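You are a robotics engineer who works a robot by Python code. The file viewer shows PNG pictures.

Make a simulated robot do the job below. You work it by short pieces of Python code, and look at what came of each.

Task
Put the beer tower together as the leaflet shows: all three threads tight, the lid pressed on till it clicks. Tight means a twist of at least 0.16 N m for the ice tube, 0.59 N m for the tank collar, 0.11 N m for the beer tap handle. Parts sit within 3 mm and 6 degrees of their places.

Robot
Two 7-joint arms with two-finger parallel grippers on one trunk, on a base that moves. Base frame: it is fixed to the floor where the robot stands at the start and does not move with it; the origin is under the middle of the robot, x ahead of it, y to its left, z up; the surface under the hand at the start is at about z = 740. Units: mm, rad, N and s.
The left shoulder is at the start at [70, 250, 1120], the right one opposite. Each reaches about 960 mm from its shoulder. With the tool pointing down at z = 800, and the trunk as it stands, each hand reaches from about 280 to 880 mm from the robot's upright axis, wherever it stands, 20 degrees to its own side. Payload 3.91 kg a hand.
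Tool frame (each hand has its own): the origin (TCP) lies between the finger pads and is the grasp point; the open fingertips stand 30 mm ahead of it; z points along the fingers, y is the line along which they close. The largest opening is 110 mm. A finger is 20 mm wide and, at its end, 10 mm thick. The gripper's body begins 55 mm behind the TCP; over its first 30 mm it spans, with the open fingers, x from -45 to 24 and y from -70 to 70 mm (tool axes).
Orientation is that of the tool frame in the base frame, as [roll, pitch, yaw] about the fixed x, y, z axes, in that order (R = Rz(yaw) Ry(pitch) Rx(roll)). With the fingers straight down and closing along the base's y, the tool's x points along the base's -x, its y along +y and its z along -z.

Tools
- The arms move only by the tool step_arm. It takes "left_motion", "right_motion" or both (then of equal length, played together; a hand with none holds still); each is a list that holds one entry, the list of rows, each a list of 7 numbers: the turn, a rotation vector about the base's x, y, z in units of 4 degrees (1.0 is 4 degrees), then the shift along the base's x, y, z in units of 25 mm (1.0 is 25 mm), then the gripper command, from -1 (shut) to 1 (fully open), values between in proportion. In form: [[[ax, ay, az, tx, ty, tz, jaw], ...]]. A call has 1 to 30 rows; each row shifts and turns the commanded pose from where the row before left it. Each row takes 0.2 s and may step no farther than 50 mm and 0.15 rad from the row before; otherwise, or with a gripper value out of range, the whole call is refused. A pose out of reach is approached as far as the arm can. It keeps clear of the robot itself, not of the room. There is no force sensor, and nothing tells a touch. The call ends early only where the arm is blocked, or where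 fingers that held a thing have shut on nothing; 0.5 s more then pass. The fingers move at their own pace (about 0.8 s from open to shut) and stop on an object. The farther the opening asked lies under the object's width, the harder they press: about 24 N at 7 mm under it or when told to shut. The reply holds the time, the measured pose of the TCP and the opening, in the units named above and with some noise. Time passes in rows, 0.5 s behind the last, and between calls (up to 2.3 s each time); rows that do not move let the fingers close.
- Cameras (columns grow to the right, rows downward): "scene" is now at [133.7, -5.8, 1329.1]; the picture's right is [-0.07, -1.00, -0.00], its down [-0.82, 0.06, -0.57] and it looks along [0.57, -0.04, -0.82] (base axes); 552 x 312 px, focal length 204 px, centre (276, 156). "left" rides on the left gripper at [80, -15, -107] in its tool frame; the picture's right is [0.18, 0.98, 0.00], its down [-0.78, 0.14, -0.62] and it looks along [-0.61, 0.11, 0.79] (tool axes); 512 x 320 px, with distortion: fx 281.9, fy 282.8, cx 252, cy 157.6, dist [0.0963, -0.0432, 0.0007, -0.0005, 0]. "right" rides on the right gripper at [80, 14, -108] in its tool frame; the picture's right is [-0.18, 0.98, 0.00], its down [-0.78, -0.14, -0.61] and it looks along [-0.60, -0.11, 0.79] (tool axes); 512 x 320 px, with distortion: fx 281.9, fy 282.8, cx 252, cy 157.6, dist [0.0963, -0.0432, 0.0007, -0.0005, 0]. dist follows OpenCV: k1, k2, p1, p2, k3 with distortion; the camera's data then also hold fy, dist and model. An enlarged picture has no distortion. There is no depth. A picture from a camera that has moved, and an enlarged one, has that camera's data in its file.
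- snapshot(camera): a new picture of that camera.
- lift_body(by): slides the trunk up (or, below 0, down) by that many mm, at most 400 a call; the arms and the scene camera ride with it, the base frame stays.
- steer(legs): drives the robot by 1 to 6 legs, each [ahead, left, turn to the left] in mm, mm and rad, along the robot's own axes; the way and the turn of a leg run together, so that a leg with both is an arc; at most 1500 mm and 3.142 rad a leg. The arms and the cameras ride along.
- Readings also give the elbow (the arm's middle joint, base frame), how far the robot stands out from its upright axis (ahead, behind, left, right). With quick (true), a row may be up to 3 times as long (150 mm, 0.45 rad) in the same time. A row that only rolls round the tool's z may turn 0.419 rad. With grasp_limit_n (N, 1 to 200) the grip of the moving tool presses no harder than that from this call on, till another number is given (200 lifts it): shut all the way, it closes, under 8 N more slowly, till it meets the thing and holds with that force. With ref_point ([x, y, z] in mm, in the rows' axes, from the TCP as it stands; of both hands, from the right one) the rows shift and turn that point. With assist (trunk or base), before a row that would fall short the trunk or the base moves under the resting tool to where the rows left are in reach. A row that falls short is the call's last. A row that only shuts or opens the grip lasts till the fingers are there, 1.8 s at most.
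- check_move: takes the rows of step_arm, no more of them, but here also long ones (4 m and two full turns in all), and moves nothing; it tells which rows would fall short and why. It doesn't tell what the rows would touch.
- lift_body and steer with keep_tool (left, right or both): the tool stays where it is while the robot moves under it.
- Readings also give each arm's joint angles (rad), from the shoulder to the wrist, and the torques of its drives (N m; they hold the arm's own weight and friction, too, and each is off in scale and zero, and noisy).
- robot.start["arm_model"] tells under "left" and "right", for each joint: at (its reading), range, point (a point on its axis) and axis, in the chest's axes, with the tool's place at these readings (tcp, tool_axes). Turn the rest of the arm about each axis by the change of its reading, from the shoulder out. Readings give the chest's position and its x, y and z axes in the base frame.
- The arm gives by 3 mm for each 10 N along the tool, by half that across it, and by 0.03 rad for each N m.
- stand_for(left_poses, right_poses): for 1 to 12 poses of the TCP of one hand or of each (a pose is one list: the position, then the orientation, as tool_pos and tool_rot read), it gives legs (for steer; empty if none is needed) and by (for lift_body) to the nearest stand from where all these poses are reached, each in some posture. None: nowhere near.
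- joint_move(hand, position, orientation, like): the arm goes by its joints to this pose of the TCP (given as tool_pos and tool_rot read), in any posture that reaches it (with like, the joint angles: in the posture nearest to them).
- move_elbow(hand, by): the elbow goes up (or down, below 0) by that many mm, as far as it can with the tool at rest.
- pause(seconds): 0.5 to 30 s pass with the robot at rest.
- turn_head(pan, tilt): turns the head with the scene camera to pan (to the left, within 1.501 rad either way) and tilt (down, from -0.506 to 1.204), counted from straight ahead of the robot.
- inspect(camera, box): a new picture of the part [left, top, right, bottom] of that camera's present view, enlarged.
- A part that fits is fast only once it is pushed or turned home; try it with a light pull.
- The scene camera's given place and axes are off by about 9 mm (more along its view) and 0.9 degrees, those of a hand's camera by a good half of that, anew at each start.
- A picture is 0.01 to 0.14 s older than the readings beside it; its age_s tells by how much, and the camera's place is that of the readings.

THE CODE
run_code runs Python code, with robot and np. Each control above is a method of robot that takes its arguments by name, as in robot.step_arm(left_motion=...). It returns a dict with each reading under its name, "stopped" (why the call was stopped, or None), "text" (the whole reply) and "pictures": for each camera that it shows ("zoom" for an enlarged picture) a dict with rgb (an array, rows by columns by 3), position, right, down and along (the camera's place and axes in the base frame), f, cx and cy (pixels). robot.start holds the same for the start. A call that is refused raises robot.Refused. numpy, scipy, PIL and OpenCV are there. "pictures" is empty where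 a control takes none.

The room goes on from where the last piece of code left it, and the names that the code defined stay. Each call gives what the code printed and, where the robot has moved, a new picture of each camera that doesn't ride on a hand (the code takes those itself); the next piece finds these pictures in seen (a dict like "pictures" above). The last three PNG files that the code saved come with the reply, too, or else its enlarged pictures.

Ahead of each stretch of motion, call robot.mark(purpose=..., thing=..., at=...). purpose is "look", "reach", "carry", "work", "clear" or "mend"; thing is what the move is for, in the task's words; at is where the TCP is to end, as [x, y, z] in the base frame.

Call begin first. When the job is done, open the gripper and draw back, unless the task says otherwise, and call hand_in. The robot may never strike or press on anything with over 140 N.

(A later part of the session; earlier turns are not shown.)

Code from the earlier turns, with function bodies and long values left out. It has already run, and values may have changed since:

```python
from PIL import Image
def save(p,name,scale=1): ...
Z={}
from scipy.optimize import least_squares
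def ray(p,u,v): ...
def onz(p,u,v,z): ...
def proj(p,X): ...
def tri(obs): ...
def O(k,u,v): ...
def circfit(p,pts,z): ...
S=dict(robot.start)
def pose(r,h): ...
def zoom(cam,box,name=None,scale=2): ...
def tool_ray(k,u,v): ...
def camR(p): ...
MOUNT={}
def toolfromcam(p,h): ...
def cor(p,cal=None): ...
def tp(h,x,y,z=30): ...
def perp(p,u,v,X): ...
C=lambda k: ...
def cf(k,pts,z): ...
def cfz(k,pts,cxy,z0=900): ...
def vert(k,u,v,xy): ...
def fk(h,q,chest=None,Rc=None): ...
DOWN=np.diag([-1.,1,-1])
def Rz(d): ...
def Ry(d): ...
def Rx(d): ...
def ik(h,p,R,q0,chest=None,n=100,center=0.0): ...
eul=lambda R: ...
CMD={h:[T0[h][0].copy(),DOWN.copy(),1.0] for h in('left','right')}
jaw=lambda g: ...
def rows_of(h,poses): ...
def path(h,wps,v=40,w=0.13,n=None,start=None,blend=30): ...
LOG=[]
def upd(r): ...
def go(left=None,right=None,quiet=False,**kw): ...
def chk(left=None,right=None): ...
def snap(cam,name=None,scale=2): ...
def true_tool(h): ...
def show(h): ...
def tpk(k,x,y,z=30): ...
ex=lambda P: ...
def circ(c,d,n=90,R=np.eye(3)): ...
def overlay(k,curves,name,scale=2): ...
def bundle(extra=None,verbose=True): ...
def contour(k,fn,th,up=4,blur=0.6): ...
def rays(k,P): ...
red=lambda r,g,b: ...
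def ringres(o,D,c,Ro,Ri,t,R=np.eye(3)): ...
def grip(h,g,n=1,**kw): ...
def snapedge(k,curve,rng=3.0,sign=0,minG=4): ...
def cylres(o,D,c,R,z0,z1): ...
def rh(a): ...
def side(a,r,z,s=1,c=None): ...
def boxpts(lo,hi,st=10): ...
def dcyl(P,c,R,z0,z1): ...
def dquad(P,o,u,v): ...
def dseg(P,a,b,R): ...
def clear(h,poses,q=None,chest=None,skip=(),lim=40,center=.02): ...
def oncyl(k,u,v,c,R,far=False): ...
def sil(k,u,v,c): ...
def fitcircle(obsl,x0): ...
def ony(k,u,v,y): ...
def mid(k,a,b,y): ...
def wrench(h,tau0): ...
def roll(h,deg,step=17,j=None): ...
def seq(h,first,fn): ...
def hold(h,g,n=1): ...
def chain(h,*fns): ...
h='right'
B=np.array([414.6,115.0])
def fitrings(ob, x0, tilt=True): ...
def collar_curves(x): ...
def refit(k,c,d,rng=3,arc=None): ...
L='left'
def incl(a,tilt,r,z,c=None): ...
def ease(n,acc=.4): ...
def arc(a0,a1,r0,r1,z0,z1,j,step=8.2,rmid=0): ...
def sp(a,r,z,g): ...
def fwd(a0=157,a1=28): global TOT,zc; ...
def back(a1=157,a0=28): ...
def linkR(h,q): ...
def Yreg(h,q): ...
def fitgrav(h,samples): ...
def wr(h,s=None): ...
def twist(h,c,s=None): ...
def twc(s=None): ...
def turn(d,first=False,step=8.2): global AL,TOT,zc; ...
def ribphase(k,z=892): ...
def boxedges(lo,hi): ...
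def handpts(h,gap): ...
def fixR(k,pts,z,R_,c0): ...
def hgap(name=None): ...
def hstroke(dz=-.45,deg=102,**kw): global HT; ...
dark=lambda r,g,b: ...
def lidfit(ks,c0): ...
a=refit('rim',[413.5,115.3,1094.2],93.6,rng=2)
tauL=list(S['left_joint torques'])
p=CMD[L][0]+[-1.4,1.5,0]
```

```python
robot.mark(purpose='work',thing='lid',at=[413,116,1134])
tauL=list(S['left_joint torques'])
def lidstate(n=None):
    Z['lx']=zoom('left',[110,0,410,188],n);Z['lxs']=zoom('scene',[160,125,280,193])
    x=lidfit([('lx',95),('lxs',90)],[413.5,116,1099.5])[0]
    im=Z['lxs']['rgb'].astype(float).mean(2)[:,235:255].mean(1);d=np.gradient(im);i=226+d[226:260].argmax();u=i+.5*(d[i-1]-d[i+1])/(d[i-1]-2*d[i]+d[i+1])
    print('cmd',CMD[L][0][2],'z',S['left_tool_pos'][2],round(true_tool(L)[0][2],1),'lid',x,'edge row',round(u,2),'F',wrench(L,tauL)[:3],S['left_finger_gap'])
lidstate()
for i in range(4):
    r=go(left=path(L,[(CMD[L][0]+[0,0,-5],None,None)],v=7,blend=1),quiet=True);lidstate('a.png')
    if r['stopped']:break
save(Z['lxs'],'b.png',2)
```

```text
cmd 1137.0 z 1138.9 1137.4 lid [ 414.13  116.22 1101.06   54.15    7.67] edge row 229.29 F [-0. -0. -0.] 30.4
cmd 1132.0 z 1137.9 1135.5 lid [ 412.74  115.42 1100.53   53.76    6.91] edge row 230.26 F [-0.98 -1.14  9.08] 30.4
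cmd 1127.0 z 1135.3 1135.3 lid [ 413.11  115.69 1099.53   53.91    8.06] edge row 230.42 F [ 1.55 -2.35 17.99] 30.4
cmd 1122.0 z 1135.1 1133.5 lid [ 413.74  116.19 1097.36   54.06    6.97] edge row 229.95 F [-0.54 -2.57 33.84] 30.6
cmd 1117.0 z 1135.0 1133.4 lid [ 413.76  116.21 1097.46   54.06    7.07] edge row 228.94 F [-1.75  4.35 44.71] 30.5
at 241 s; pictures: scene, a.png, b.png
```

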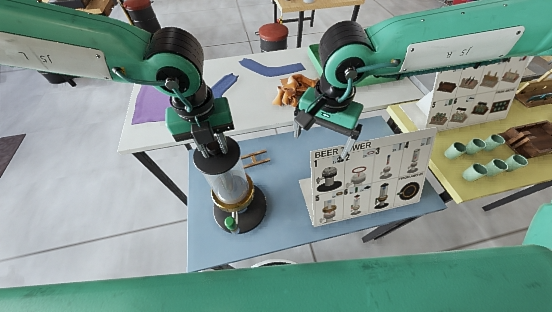

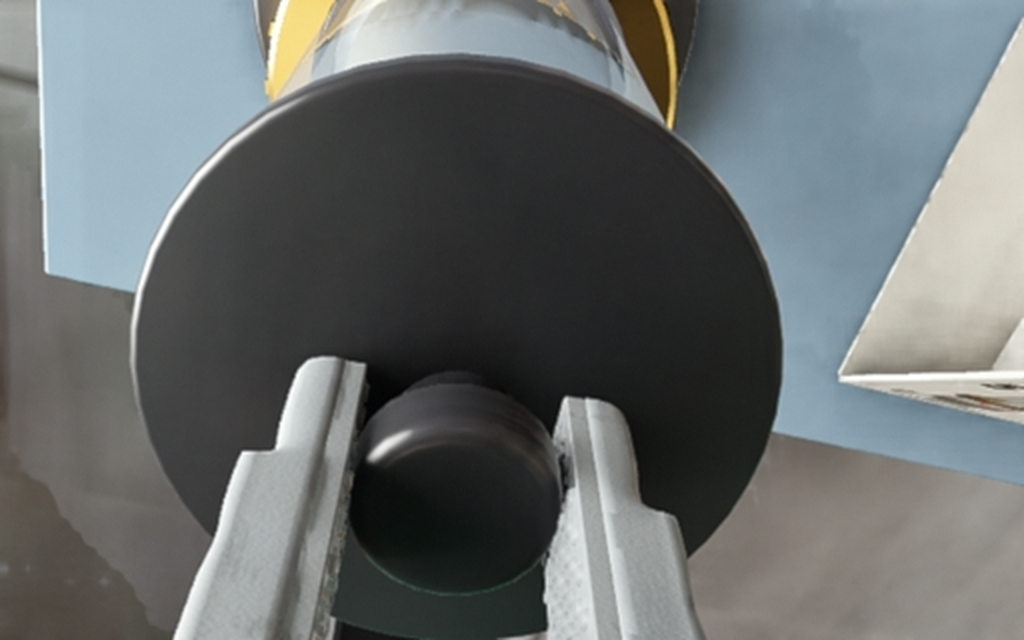

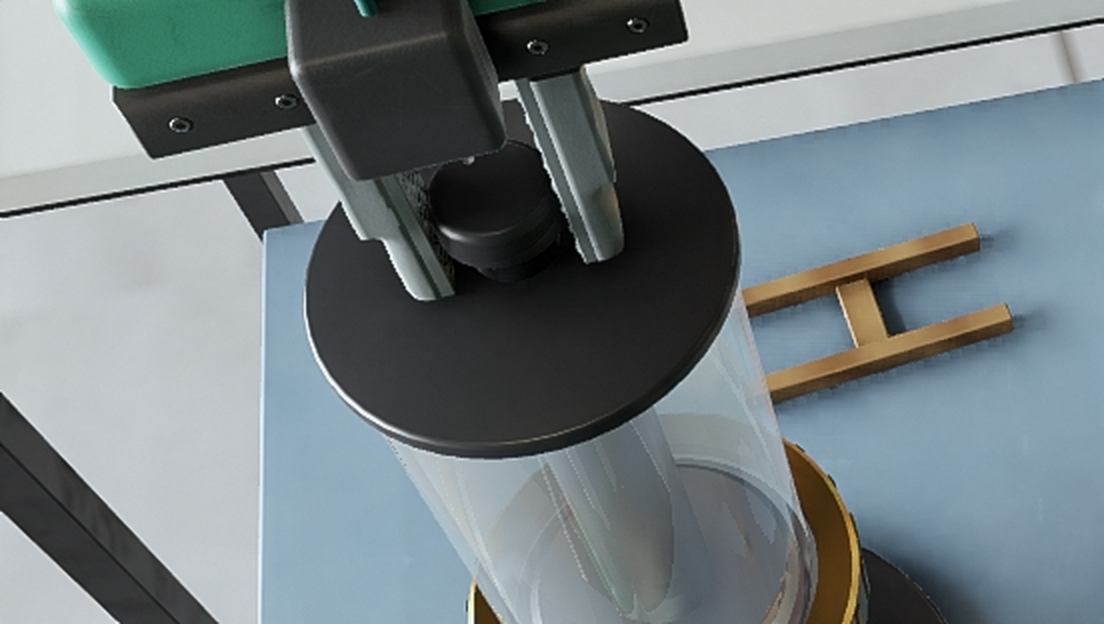

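```python
r=go(left=path(L,[(CMD[L][0]*[1,1,0]+[0,0,1136.3],None,None)],v=8,blend=1));lidstate('a.png');save(Z['lxs'],'b.png',2)
```

```text
left t 242.9 cmd [ 412.6  116.3 1136.3] err [-0.3 -0.6  0.9] [-0.28  0.14 -0.08] | by cam [ 0.19  0.57 -0.3 ] [-0.12  0.14 -0.02] gap 30.4 
   q [ 2.12  0.62 -1.97  2.25 -1.26  1.25  1.7 ] tau [22.05, -3.35, 5.12, -2.27, -0.06, -0.34, 0.07] elbow [362.0, 469.5, 1439.4]
cmd 1136.3 z 1137.2 1136.0 lid [ 413.38  116.45 1099.43   54.17    6.77] edge row 231.25 F [ 1.89 -1.84  1.61] 30.4
at 243 s; pictures: scene, a.png, b.png
```

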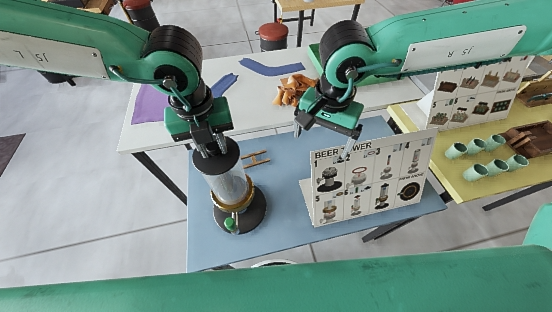

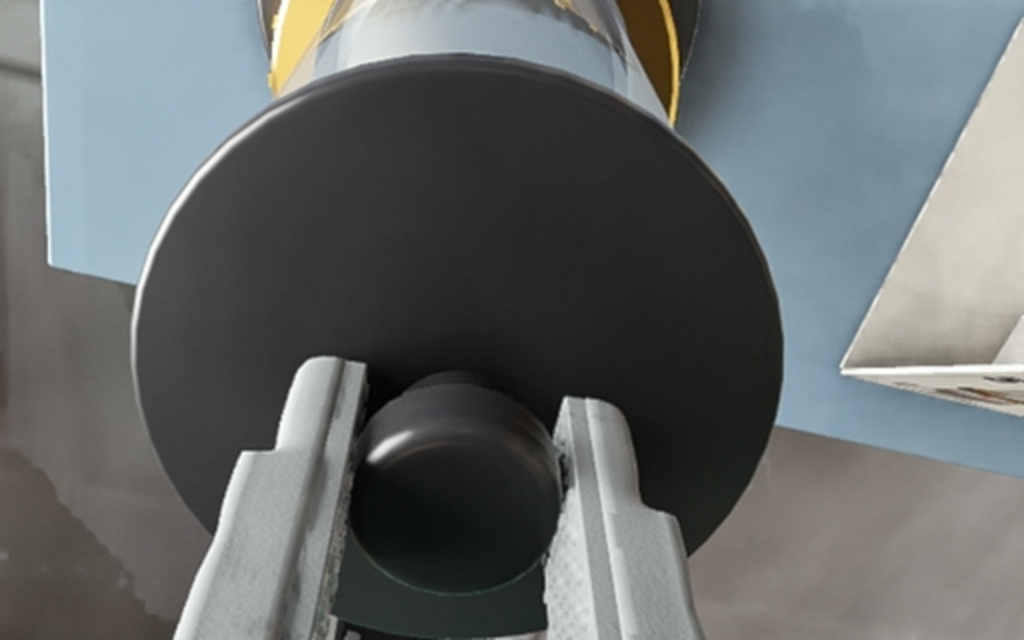

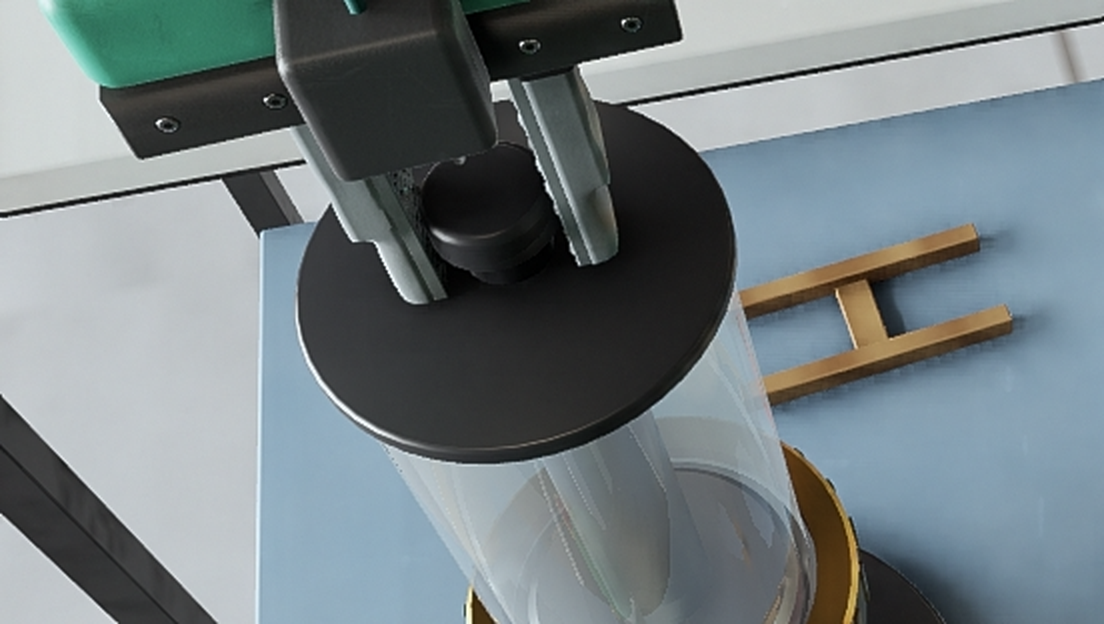

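```python
Z['l5']=Z['lx'];Z['l5s']=Z['lxs']
r=go(left=path(L,[(CMD[L][0]+[0,0,3],None,None)],v=3,blend=1));lidstate('a.png');save(Z['lxs'],'b.png',2)
```

```text
left t 243.8 cmd [ 412.6  116.3 1139.3] err [1.5 0.4 1. ] [-0.17  0.16 -0.08] | by cam [ 0.46 -0.15 -0.16] [-0.15  0.16 -0.19] gap 30.4 
   q [ 2.12  0.62 -1.97  2.25 -1.25  1.26  1.7 ] tau [22.77, -2.77, 5.28, -2.79, 0.02, -0.24, -0.02] elbow [360.9, 468.9, 1435.9]
cmd 1139.3 z 1140.3 1139.1 lid [ 413.6   115.86 1102.7    54.26    6.92] edge row 228.02 F [ 0.74 -3.39 -0.47] 30.4
at 244 s; pictures: scene, a.png, b.png
```

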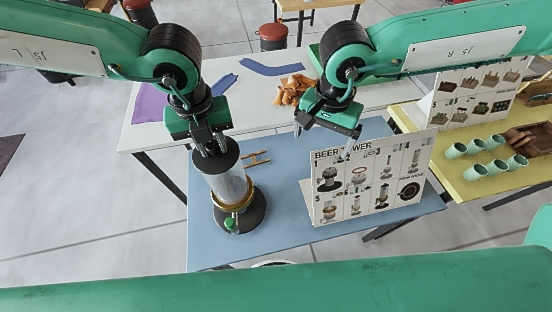

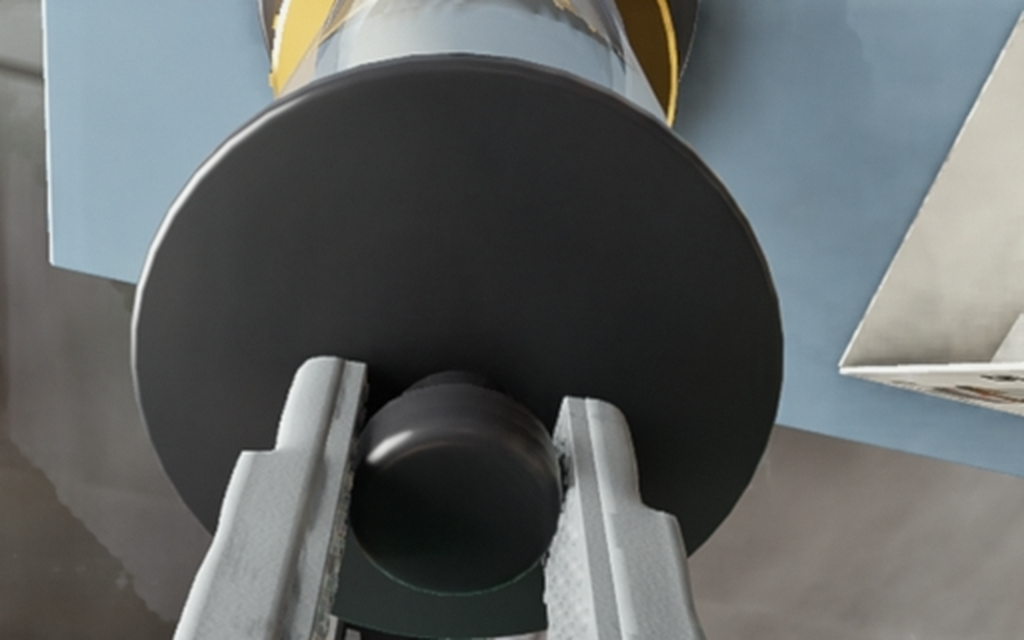

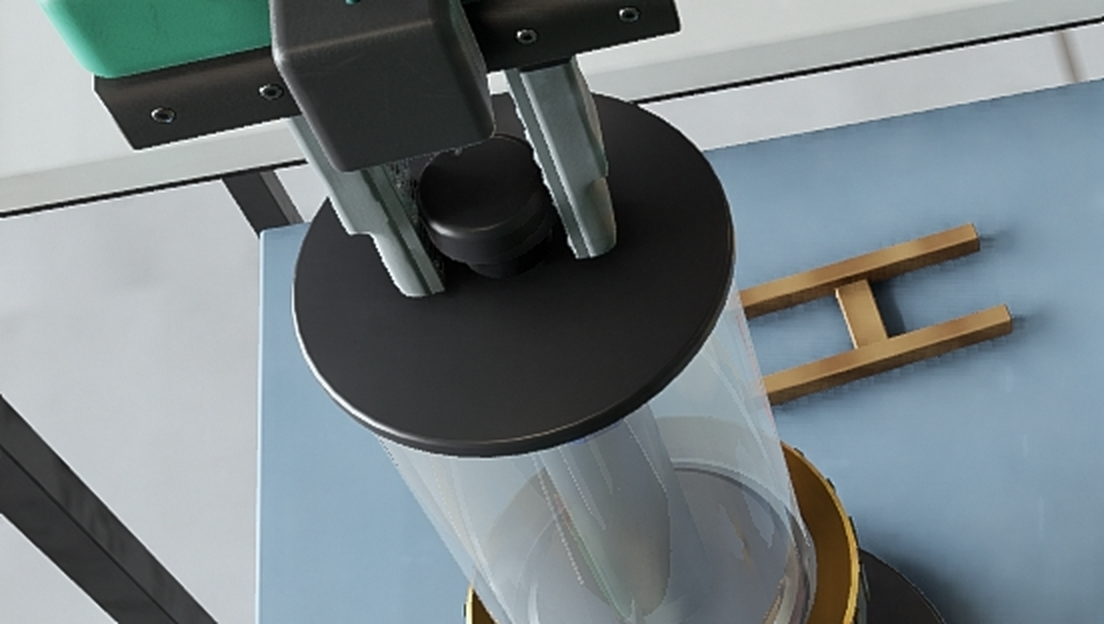

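```python
RS=Rz(-4)@Rx(80)@DOWN
pr=path(h,[([372,-70,1066],RS,None)],v=30,w=.14)
clear(h,pr,center=0,lim=70)
q=dict(snap('right'));q['position']=pr[-1][0]+RS@MOUNT[h][0];q['right'],q['down'],q['along']=(RS@MOUNT[h][1]).T
print(q['position'],proj(cor(q),[[413,116,1094],[359,116,1094],[467,116,1094]]))
pl=path(L,[(CMD[L][0]+[0,-.3,16],None,None)],v=8)
t=chk(right=pr)['text'];print(t)
if 'every row' in t:
    robot.mark(purpose='mend',thing='lid',at=[413,116,1155])
    r=go(left=pl,right=pr)
    Z['m1']=snap('right','a.png');u,v=proj(C('m1'),[413,116,1098])[0];BOX=[u-45,max(0,v-60),u+45,v+60];Z['m1z']=zoom('right',BOX,'b.png')
```

```text
right 13 rows; ik err 0.0 q [ 0.85  1.1  -1.36  2.35 -0.87  0.27 -2.85] elbow [ 223.08 -598.62 1142.58] {('body', 'leaflet'): (68.3, 12)}
[ 284.99 -167.52 1098.95] [[318.58  52.86]
 [316.67 -10.09]
 [320.24 100.6 ]]
every row is in reach
left t 247.4 cmd [ 412.6  116.  1155.3] err [-0.1 -1.6  0. ] [-0.17  0.16 -0.08] | by cam [-1.84  0.1  -0.89] [-0.16  0.21 -0.02] gap 30.4 
   q [ 2.15  0.62 -1.96  2.24 -1.21  1.28  1.68] tau [22.3, -3.39, 5.09, -3.06, -0.01, -0.28, 0.01] elbow [353.0, 467.9, 1445.7]
right t 247.4 cmd [ 372.  -70. 1066.] err [-1.3  0.1  0.5] [-0.23 -0.27 -0.16] | by cam [ 0.44 -0.87 -0.04] [-0.41 -0.06 -0.23] gap 107.6 
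   q [ 0.85  1.1  -1.36  2.36 -0.92  0.27 -2.79] tau [12.92, 6.76, 7.59, 3.9, 0.31, -0.51, 0.03] elbow [220.7, -598.9, 1142.5]
at 247 s; pictures: scene, a.png, b.png
```

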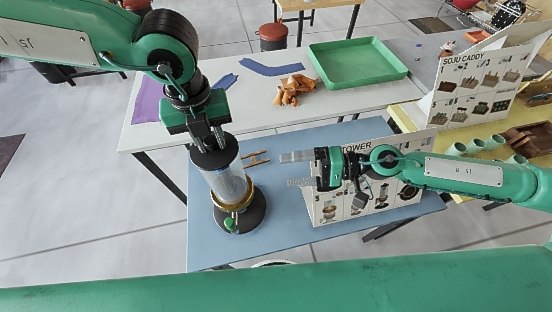

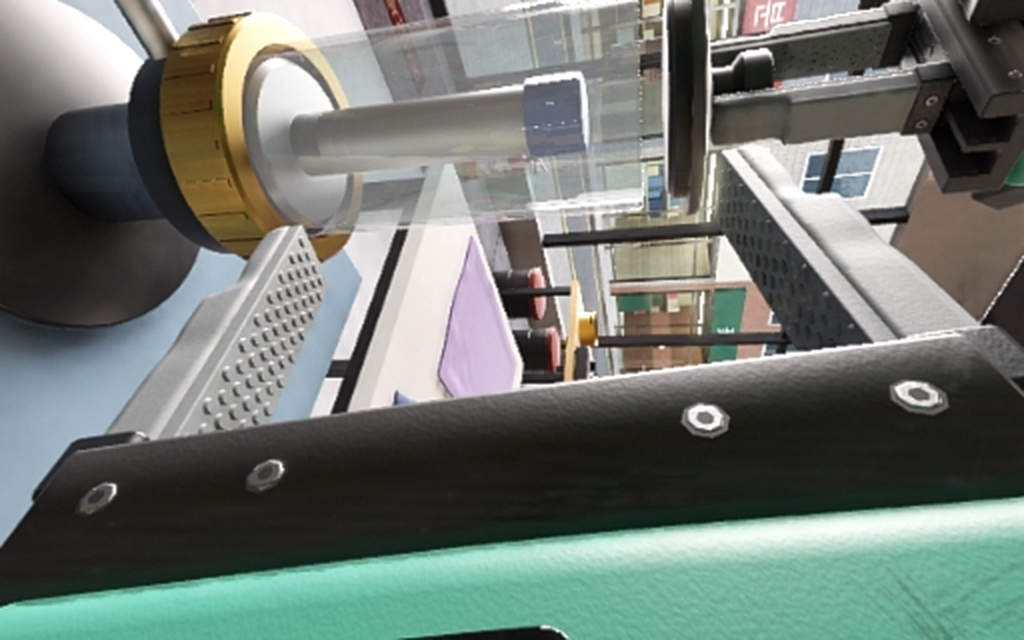

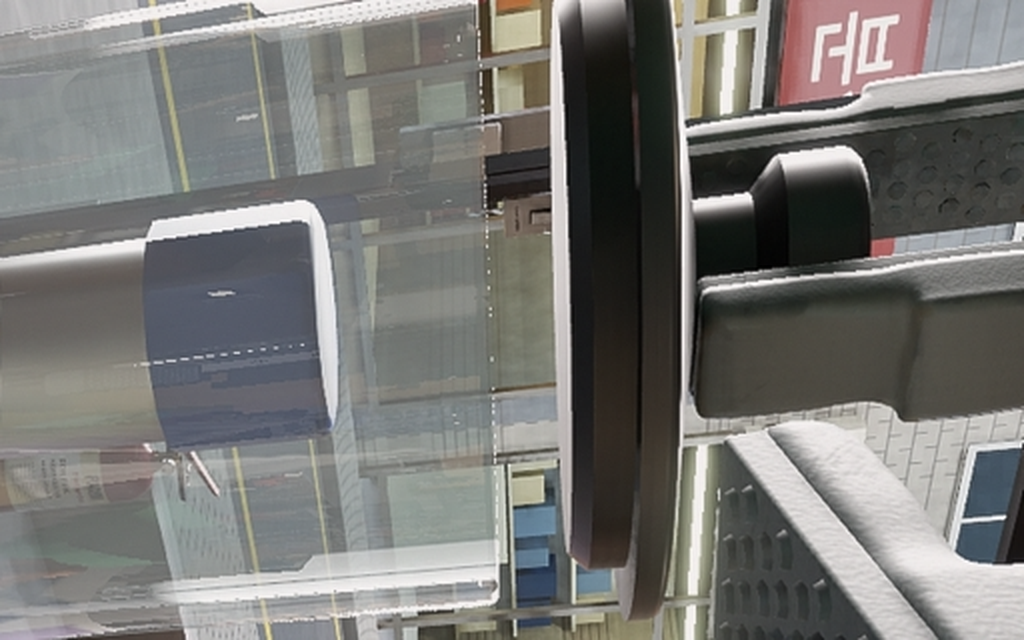

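```python
c=np.array([413,115.8])
print('rim',oncyl('m1z',490,300,c,50),oncyl('m1z',481,60,c,50),oncyl('m1z',497,560,c,50),'sil',sil('m1z',485,606,c))
print('plug bottom',oncyl('m1z',571,300,c,43),'chamfer top',oncyl('m1z',594,300,c,46),'sil',sil('m1z',610,568,c))
print('disc under',oncyl('m1z',641,300,c,54),oncyl('m1z',636,60,c,54),oncyl('m1z',638,540,c,54),'sil',sil('m1z',642,620,c),'edge top',oncyl('m1z',672,300,c,54))
Z['m1s']=zoom('scene',[160,120,280,188],'a.png');Z['m1l']=zoom('left',[110,0,410,188])
print(lidfit([('m1l',95),('m1s',90)],[413,115,1119]),refit('m1s',[412.4,116,1094.2],93.6,rng=3,arc=(150,225)))
for k,th in(('m1s',90),):
    P=contour(k,dark,-th);o,D=rays(k,P);m=np.abs(cylres(o,D,np.array([412.5,115.5]),54.5,1115,1119))<3
    print(least_squares(lambda x:cylres(o,D[m],x[:2],x[2],1114.3,1119.8),[412,115,54],loss='cauchy',f_scale=.25).x)
```

```text
rim [ 394.33   69.42 1094.87] [ 369.19   91.7  1094.71] [ 438.43   72.75 1094.31] sil (51.76, 1091.78)
plug bottom [ 398.34   75.38 1106.05] chamfer top [ 397.48   72.5  1109.07] sil (46.99, 1112.64)
disc under [ 394.93   64.91 1114.84] [ 369.77   83.45 1114.96] [ 432.54   65.46 1115.16] sil (56.08, 1117.54) edge top [ 395.37   64.76 1118.85]
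(array([ 412.54,  115.8 , 1120.1 ,   53.28,    8.35]), 0.36) (array([411.44, 115.84,  45.92]), 35, 0.08)
[411.94 115.07  53.98]
at 247 s; pictures: a.png
```

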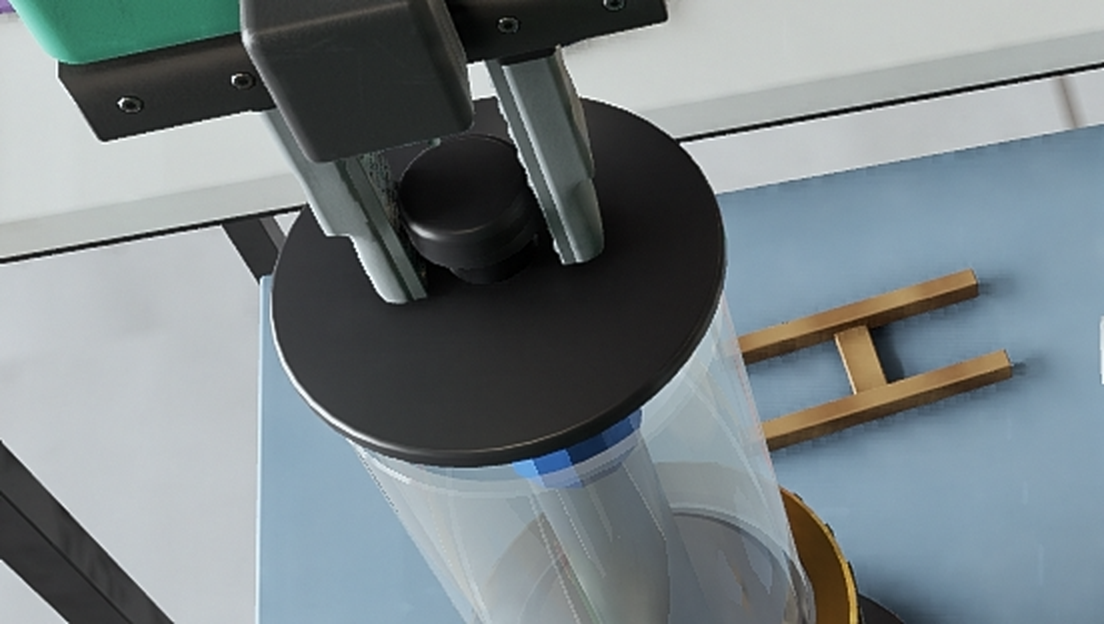

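```python
u,v=proj(C('m1'),[395,66,1096])[0];BOX2=[u-43,max(0,v-27),u+43,max(0,v-27)+54]
strips=[]
def gapstate():
    Z['g']=zoom('right',BOX2);im=Z['g']['rgb'];strips.append(im[:,196:316].copy())
    print('cmd',round(CMD[L][0][2],1),'z',S['left_tool_pos'][2],round(true_tool(L)[0][2],1),'F',wrench(L,tauL),S['left_finger_gap'])
def showstrips(name): Image.fromarray(np.concatenate(strips[-6:],1)).resize((120*len(strips[-6:])*2,640),Image.LANCZOS).save(name)
robot.mark(purpose='work',thing='lid',at=[413,116,1134])
p=CMD[L][0]*[1,1,0]+[.2,.5,0];R=Ry(.35)@Rx(.1)@CMD[L][1]
r=go(left=path(L,[(p+[0,0,1149],R,None),(p+[0,0,1138],None,None)],v=6,blend=1),quiet=True);tauL=list((np.array(tauL)+S['left_joint torques'])/2);gapstate()
for z in(1132,1127,1122):
    r=go(left=path(L,[(p+[0,0,z],None,None)],v=7,blend=1),quiet=True);gapstate()
showstrips('a.png');Z['m2z']=zoom('right',BOX,'b.png')
```

```text
cmd 1138.0 z 1140.3 1139.7 F [ 0.75 -1.83  0.23  0.42  0.21 -0.01] 30.4
cmd 1132.0 z 1136.2 1135.2 F [-0.23 -1.16  7.26  0.09 -0.41  0.02] 30.4
cmd 1127.0 z 1135.6 1135.1 F [-1.75  2.63 19.86 -0.18 -0.01 -0.04] 30.4
cmd 1122.0 z 1135.6 1135.0 F [-3.22  3.34 33.33 -0.06 -0.12  0.  ] 30.4
at 251 s; pictures: scene, a.png, b.png
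```

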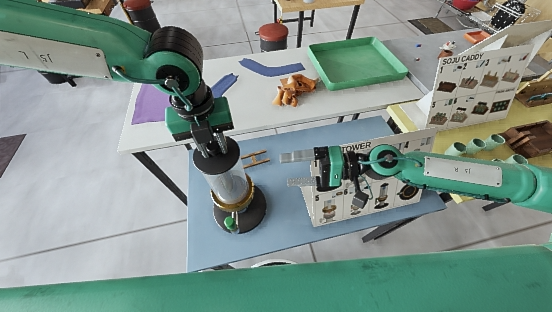

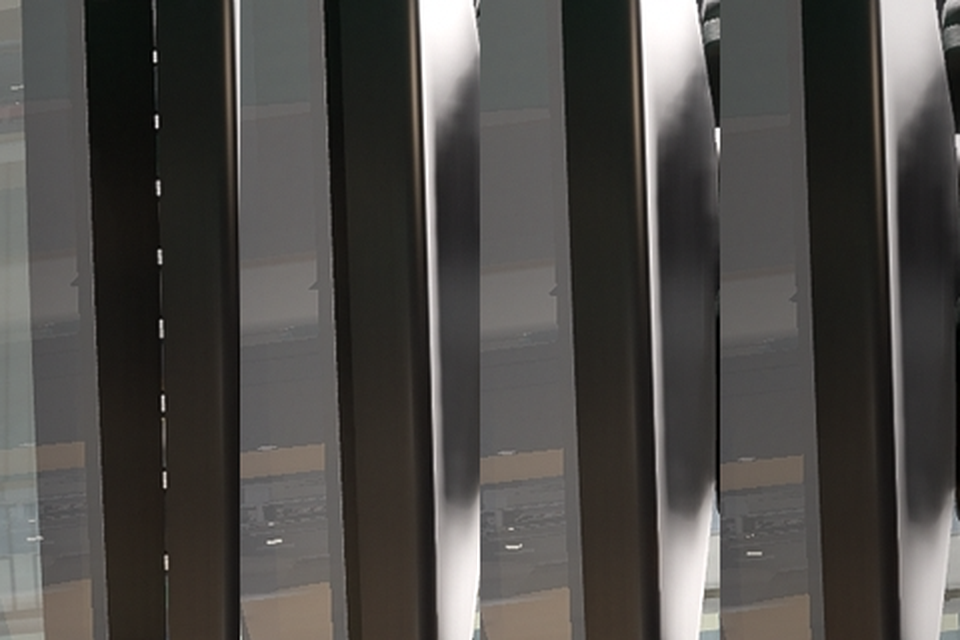

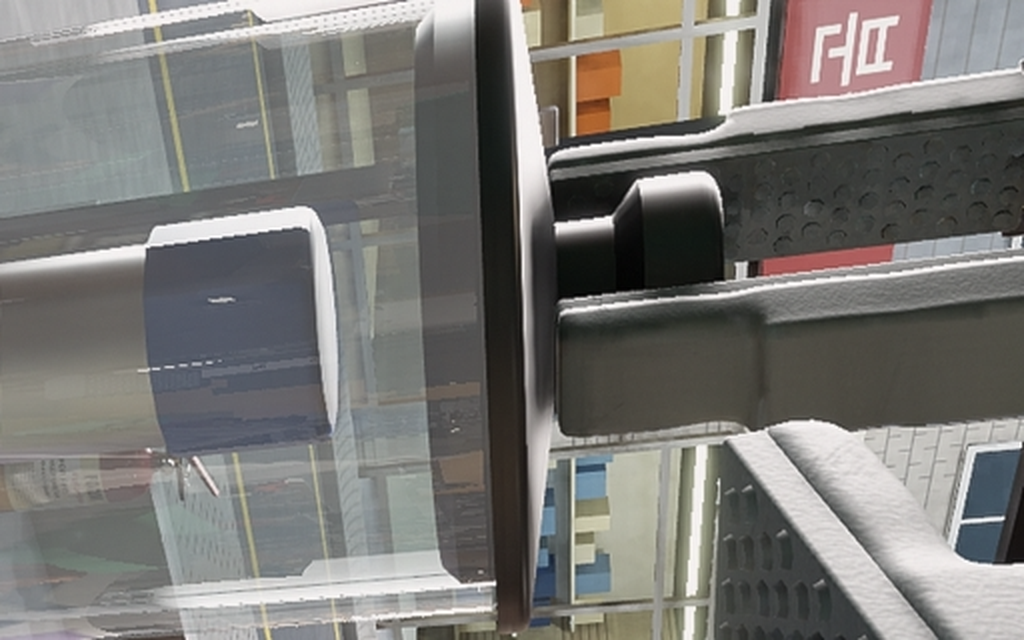

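```python
r=go(left=path(L,[(p+[0,0,1133.3],None,None)],v=6,blend=1),quiet=True);gapstate()
showstrips('a.png');Z['m3z']=zoom('right',BOX,'b.png')
```

```text
cmd 1133.3 z 1135.6 1135.1 F [-1.13 -2.78  0.29  0.21  0.02 -0.02] 30.4
at 252 s; pictures: scene, a.png, b.png
```

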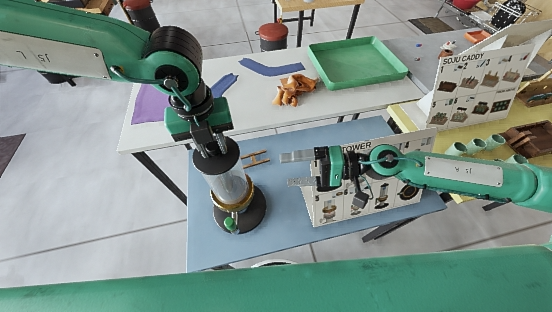

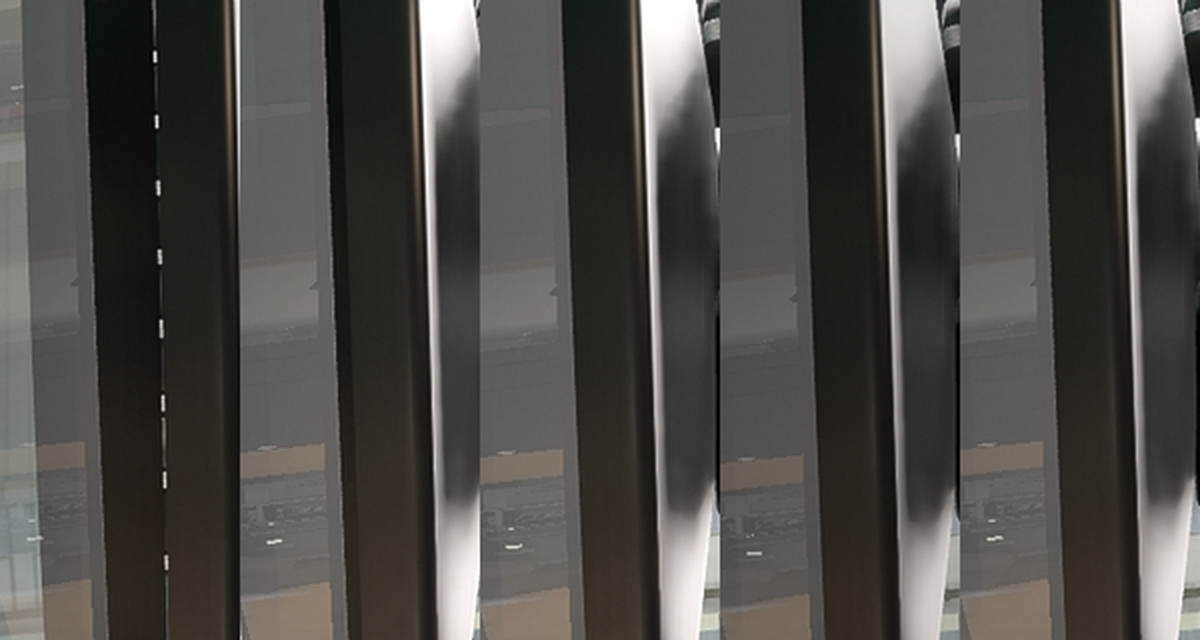

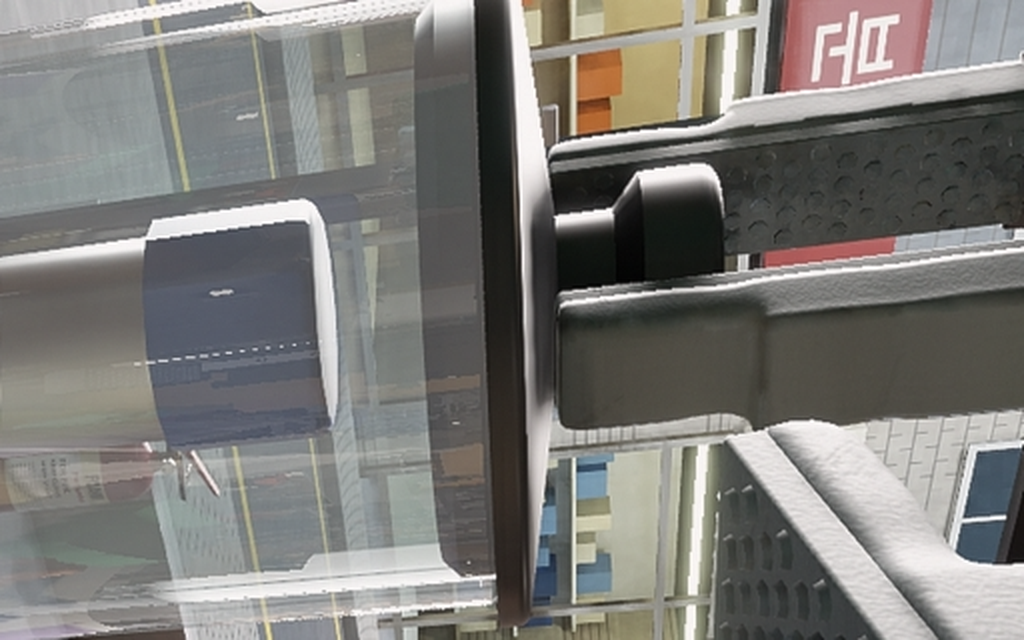

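```python
tauN=list(S['left_joint torques'])
r=go(left=[(p+[0,0,1133.9],CMD[L][1],-1),(p+[0,0,1134.5],CMD[L][1],-1)],quiet=True);gapstate();print(wrench(L,tauN),tauN,S['left_joint torques'])
showstrips('a.png');Z['m4z']=zoom('right',BOX,'b.png')
```

```text
cmd 1134.5 z 1135.6 1133.8 F [-1.52 -1.2  -1.02 -0.19 -0.1  -0.05] 30.4
[-0.39  1.59 -1.31 -0.4  -0.11 -0.03] [22.25, -2.32, 4.81, -3.12, -0.22, 0.06, 0.02] [22.63, -2.72, 5.22, -3.37, -0.18, 0.16, 0.05]
at 253 s; pictures: scene, a.png, b.png
```

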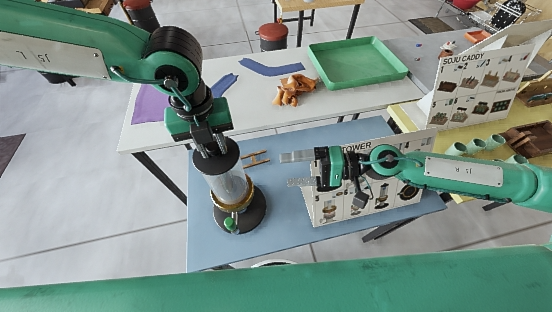

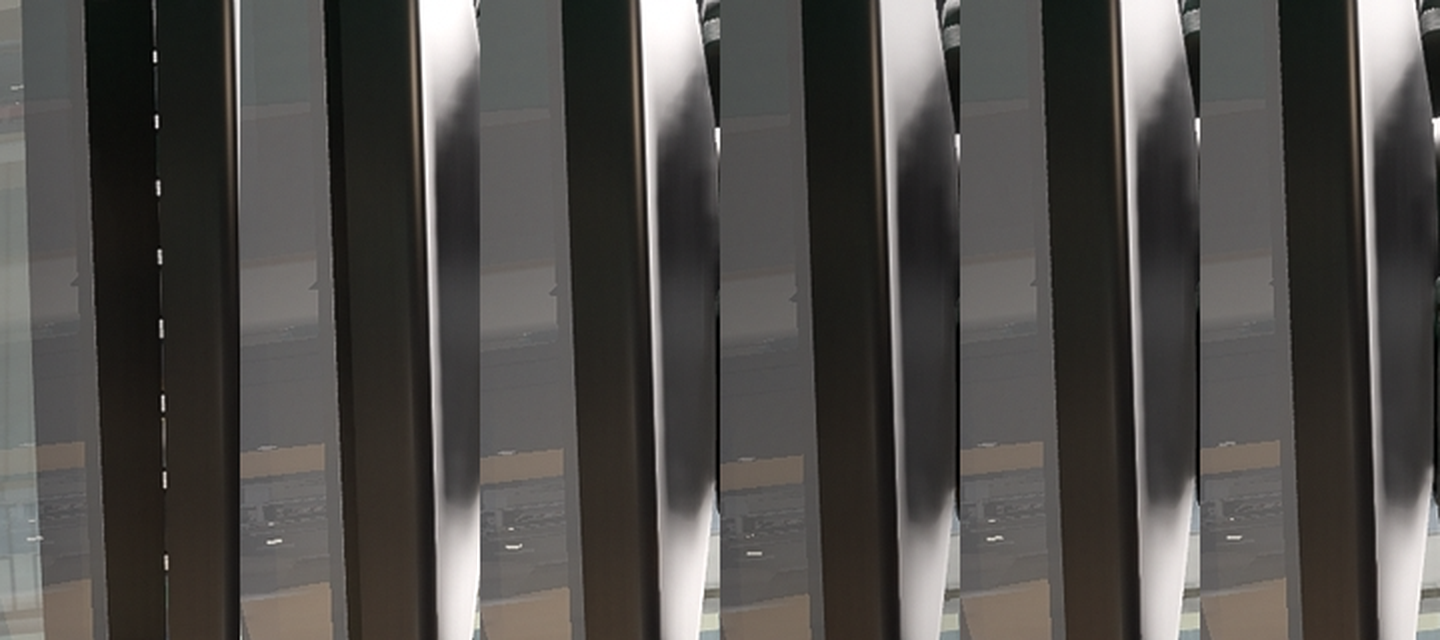

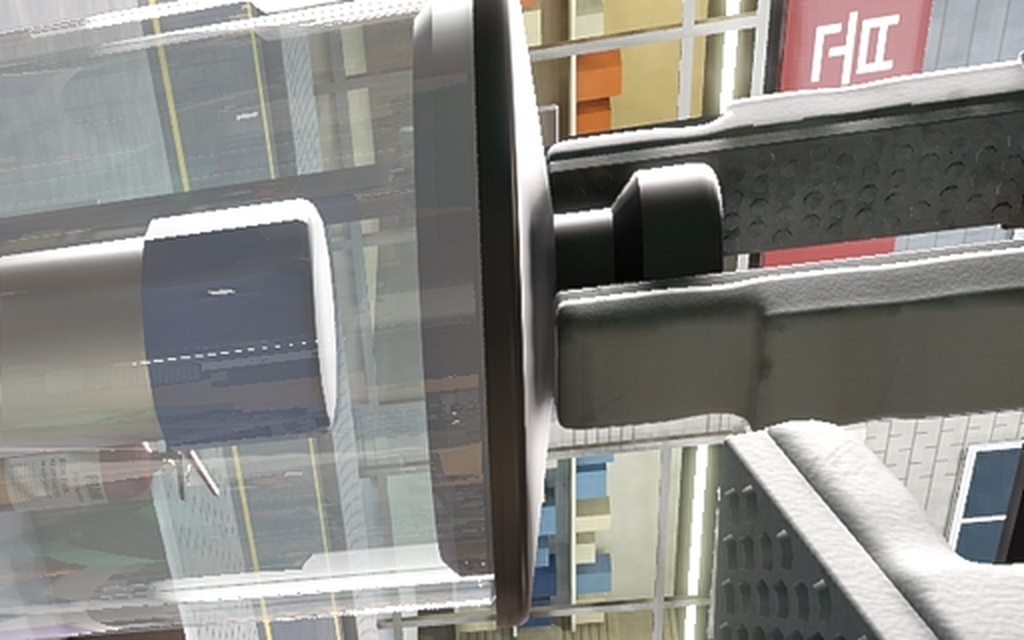

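```python
lidstate()
def edges(k):
    im=Z[k]['rgb'].astype(float).mean(2);out=[]
    for prof,a,b,sg in((im[:,235:255].mean(1),220,260,1),(im[:,312:316].mean(1),35,70,-1),(im[145:152].mean(0),140,165,-1),(im[118:124].mean(0),355,380,1),(im[:,470:480].mean(1),108,122,-1),(im[180:220].mean(0),120,138,-1)):
        d=sg*np.gradient(prof);i=a+d[a:b].argmax();out.append(i+.5*(d[i-1]-d[i+1])/(d[i-1]-2*d[i]+d[i+1]))
    return np.array(out)
for k in('l4s','l5s','lxs'):print(k,edges(k))
for s in LOG[-15:]:print(s['time'],s['left_tool_pos'],s['left_joint torques'],s['chest position'])
```

```text
cmd 1134.5 z 1135.6 1133.8 lid [ 413.58  116.02 1098.24   53.97    7.56] edge row 231.4 F [-1.52 -1.2  -1.02] 30.4
l4s [229.29  50.26 147.75 366.31 114.41 130.28]
l5s [231.25  50.27 148.53 367.19 114.24 130.31]
lxs [231.4   55.15 148.96 366.5  118.44 130.08]
236.0 [413.7, 113.7, 1158.1] [21.74, -3.11, 5.26, -3.61, 0.05, -0.17, -0.01] [5.0, 0.2, 1269.3]
237.7 [412.7, 115.6, 1138.9] [21.96, -3.65, 5.56, -2.92, 0.07, -0.15, -0.01] [3.3, 0.2, 1269.3]
238.4 [412.6, 114.8, 1137.9] [19.08, -3.58, 3.2, -2.45, -0.18, -0.59, -0.01] [4.0, -0.3, 1270.1]
239.4 [413.1, 115.4, 1135.3] [16.48, -3.98, 0.84, -0.73, -0.23, -0.86, 0.06] [3.1, 0.2, 1269.6]
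240.2 [413.1, 115.5, 1135.1] [10.72, -4.83, -3.83, 0.42, -0.44, -0.6, -0.03] [2.0, -0.4, 1270.3]
240.9 [413.0, 115.4, 1135.0] [6.67, -7.07, -5.79, 1.01, -0.29, -1.43, 0.08] [2.7, 0.1, 1269.8]
242.9 [412.3, 115.7, 1137.2] [22.05, -3.35, 5.12, -2.27, -0.06, -0.34, 0.07] [5.7, -0.8, 1269.8]
243.8 [414.1, 116.7, 1140.3] [22.77, -2.77, 5.28, -2.79, 0.02, -0.24, -0.02] [5.6, -0.8, 1269.8]
247.4 [412.5, 114.4, 1155.3] [22.3, -3.39, 5.09, -3.06, -0.01, -0.28, 0.01] [4.0, -1.6, 1270.6]
248.6 [414.3, 115.5, 1140.3] [22.27, -2.66, 5.25, -2.5, -0.03, -0.32, 0.01] [4.1, -1.6, 1270.6]
249.4 [414.1, 116.5, 1136.2] [19.03, -3.27, 2.95, -1.8, 0.35, -0.06, -0.02] [3.6, -1.7, 1270.8]
250.2 [413.1, 116.3, 1135.6] [15.12, -4.82, 0.32, -1.28, -0.27, -0.56, 0.04] [2.4, -1.7, 1270.9]
251.0 [413.1, 116.3, 1135.6] [10.33, -5.63, -3.28, -0.36, -0.42, -0.82, 0.0] [1.6, 0.0, 1270.2]
252.0 [413.1, 116.3, 1135.6] [22.25, -2.32, 4.81, -3.12, -0.22, 0.06, 0.02] [3.0, -0.5, 1268.8]
252.5 [413.1, 116.3, 1135.6] [22.63, -2.72, 5.22, -3.37, -0.18, 0.16, 0.05] [3.4, -0.6, 1269.0]
at 253 s; pictures: 513_zoom.png, 514_zoom.png
```

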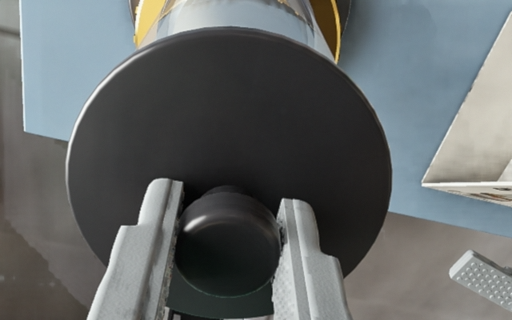

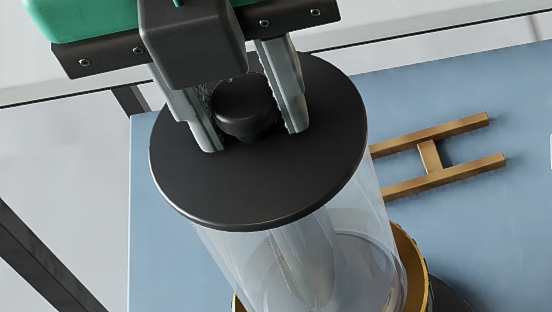

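```python
r=go(left=[(p+[0,0,1134.9],CMD[L][1],-1),(p+[0,0,1135.3],CMD[L][1],-1)],quiet=True);gapstate();print(wrench(L,tauN),S['left_joint torques'])
showstrips('a.png');Z['m5z']=zoom('right',BOX,'b.png')
```

```text
cmd 1135.3 z 1135.6 1133.8 F [-0.71 -2.69 -4.57  0.02  0.1  -0.03] 30.4
[ 0.42  0.09 -4.86 -0.19  0.08 -0.01] [24.29, -2.27, 5.99, -3.48, -0.22, 0.22, 0.03]
at 253 s; pictures: scene, a.png, b.png
```

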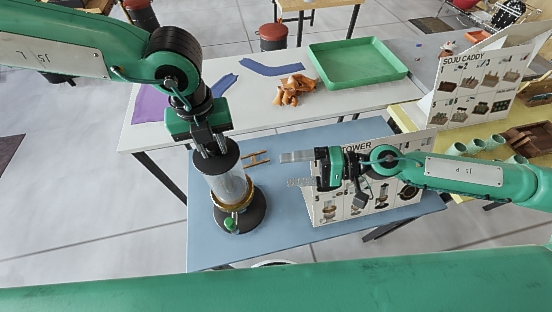

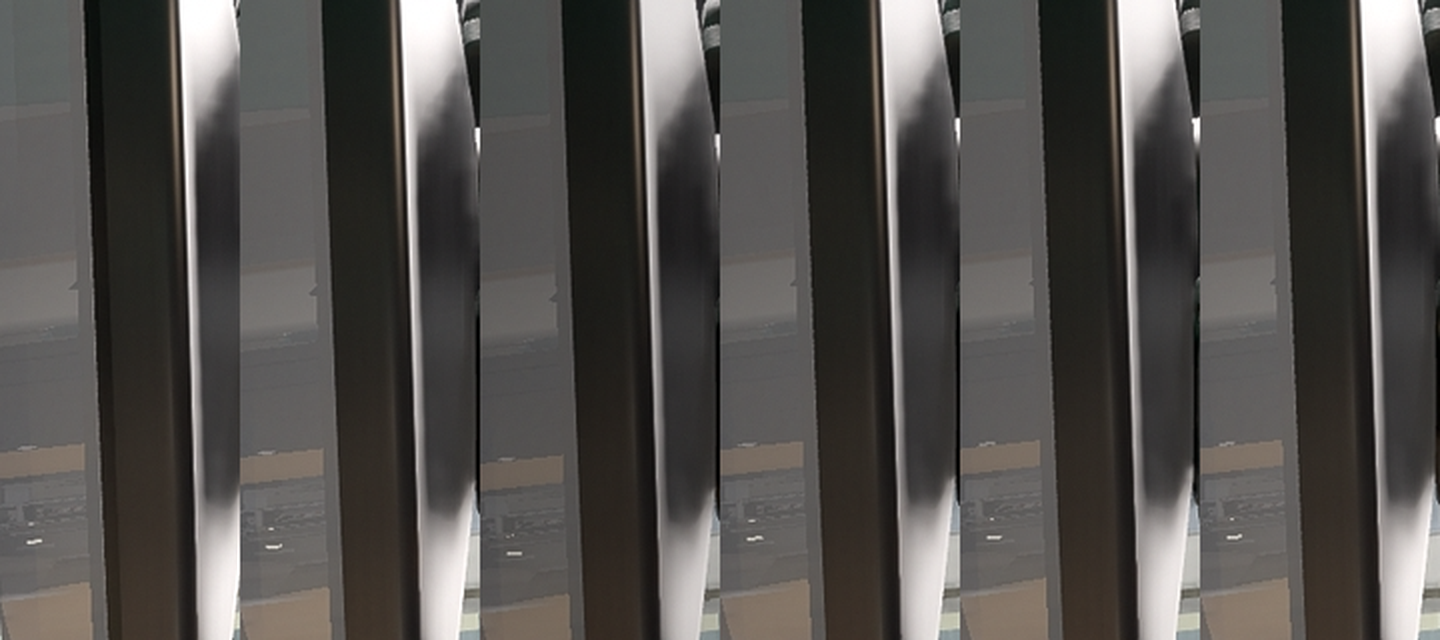

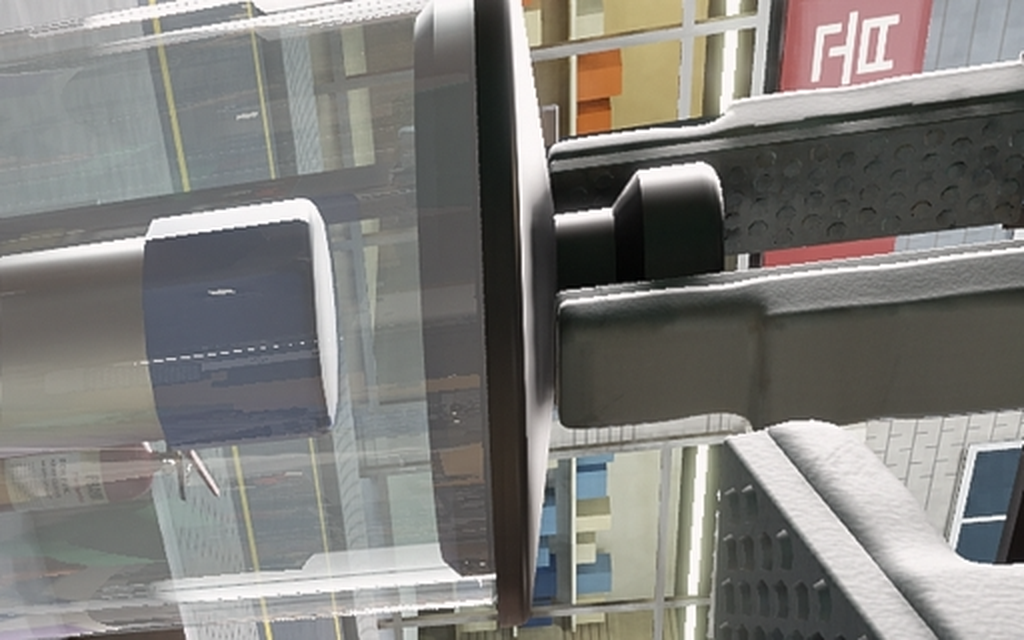

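```python
robot.mark(purpose='clear',thing='lid',at=[440,270,1220])
r=go(left=[(p+[0,0,1134.3],CMD[L][1],jaw(60)),(p+[0,0,1134.3],CMD[L][1],jaw(64))],quiet=True);print(S['left_finger_gap'])
if S['left_finger_gap']>50:
    pl=path(L,[(p+[2,6,1185],None,jaw(90)),([440,270,1220],None,1)],v=36,blend=18)
    r=go(left=pl)
Z['f1']=snap('right','a.png');Z['f2']=zoom('right',BOX,'b.png');Z['f3']=zoom('scene',[150,100,450,270],'c.png')
```

```text
63.8
left t 257.0 cmd [ 440.  270. 1220.] err [1.3 0.8 1.7] [-0.18  0.01 -0.02] | by cam [-0.12  1.33 -0.08] [-0.18  0.06 -0.23] gap 108.1 
   q [ 2.28  1.03 -1.97  2.17 -1.16  1.57  1.27] tau [17.97, -8.66, 5.64, -3.59, 0.04, -0.29, 0.05] elbow [246.0, 583.1, 1406.3]
at 257 s; pictures: scene, a.png, b.png, c.png
```

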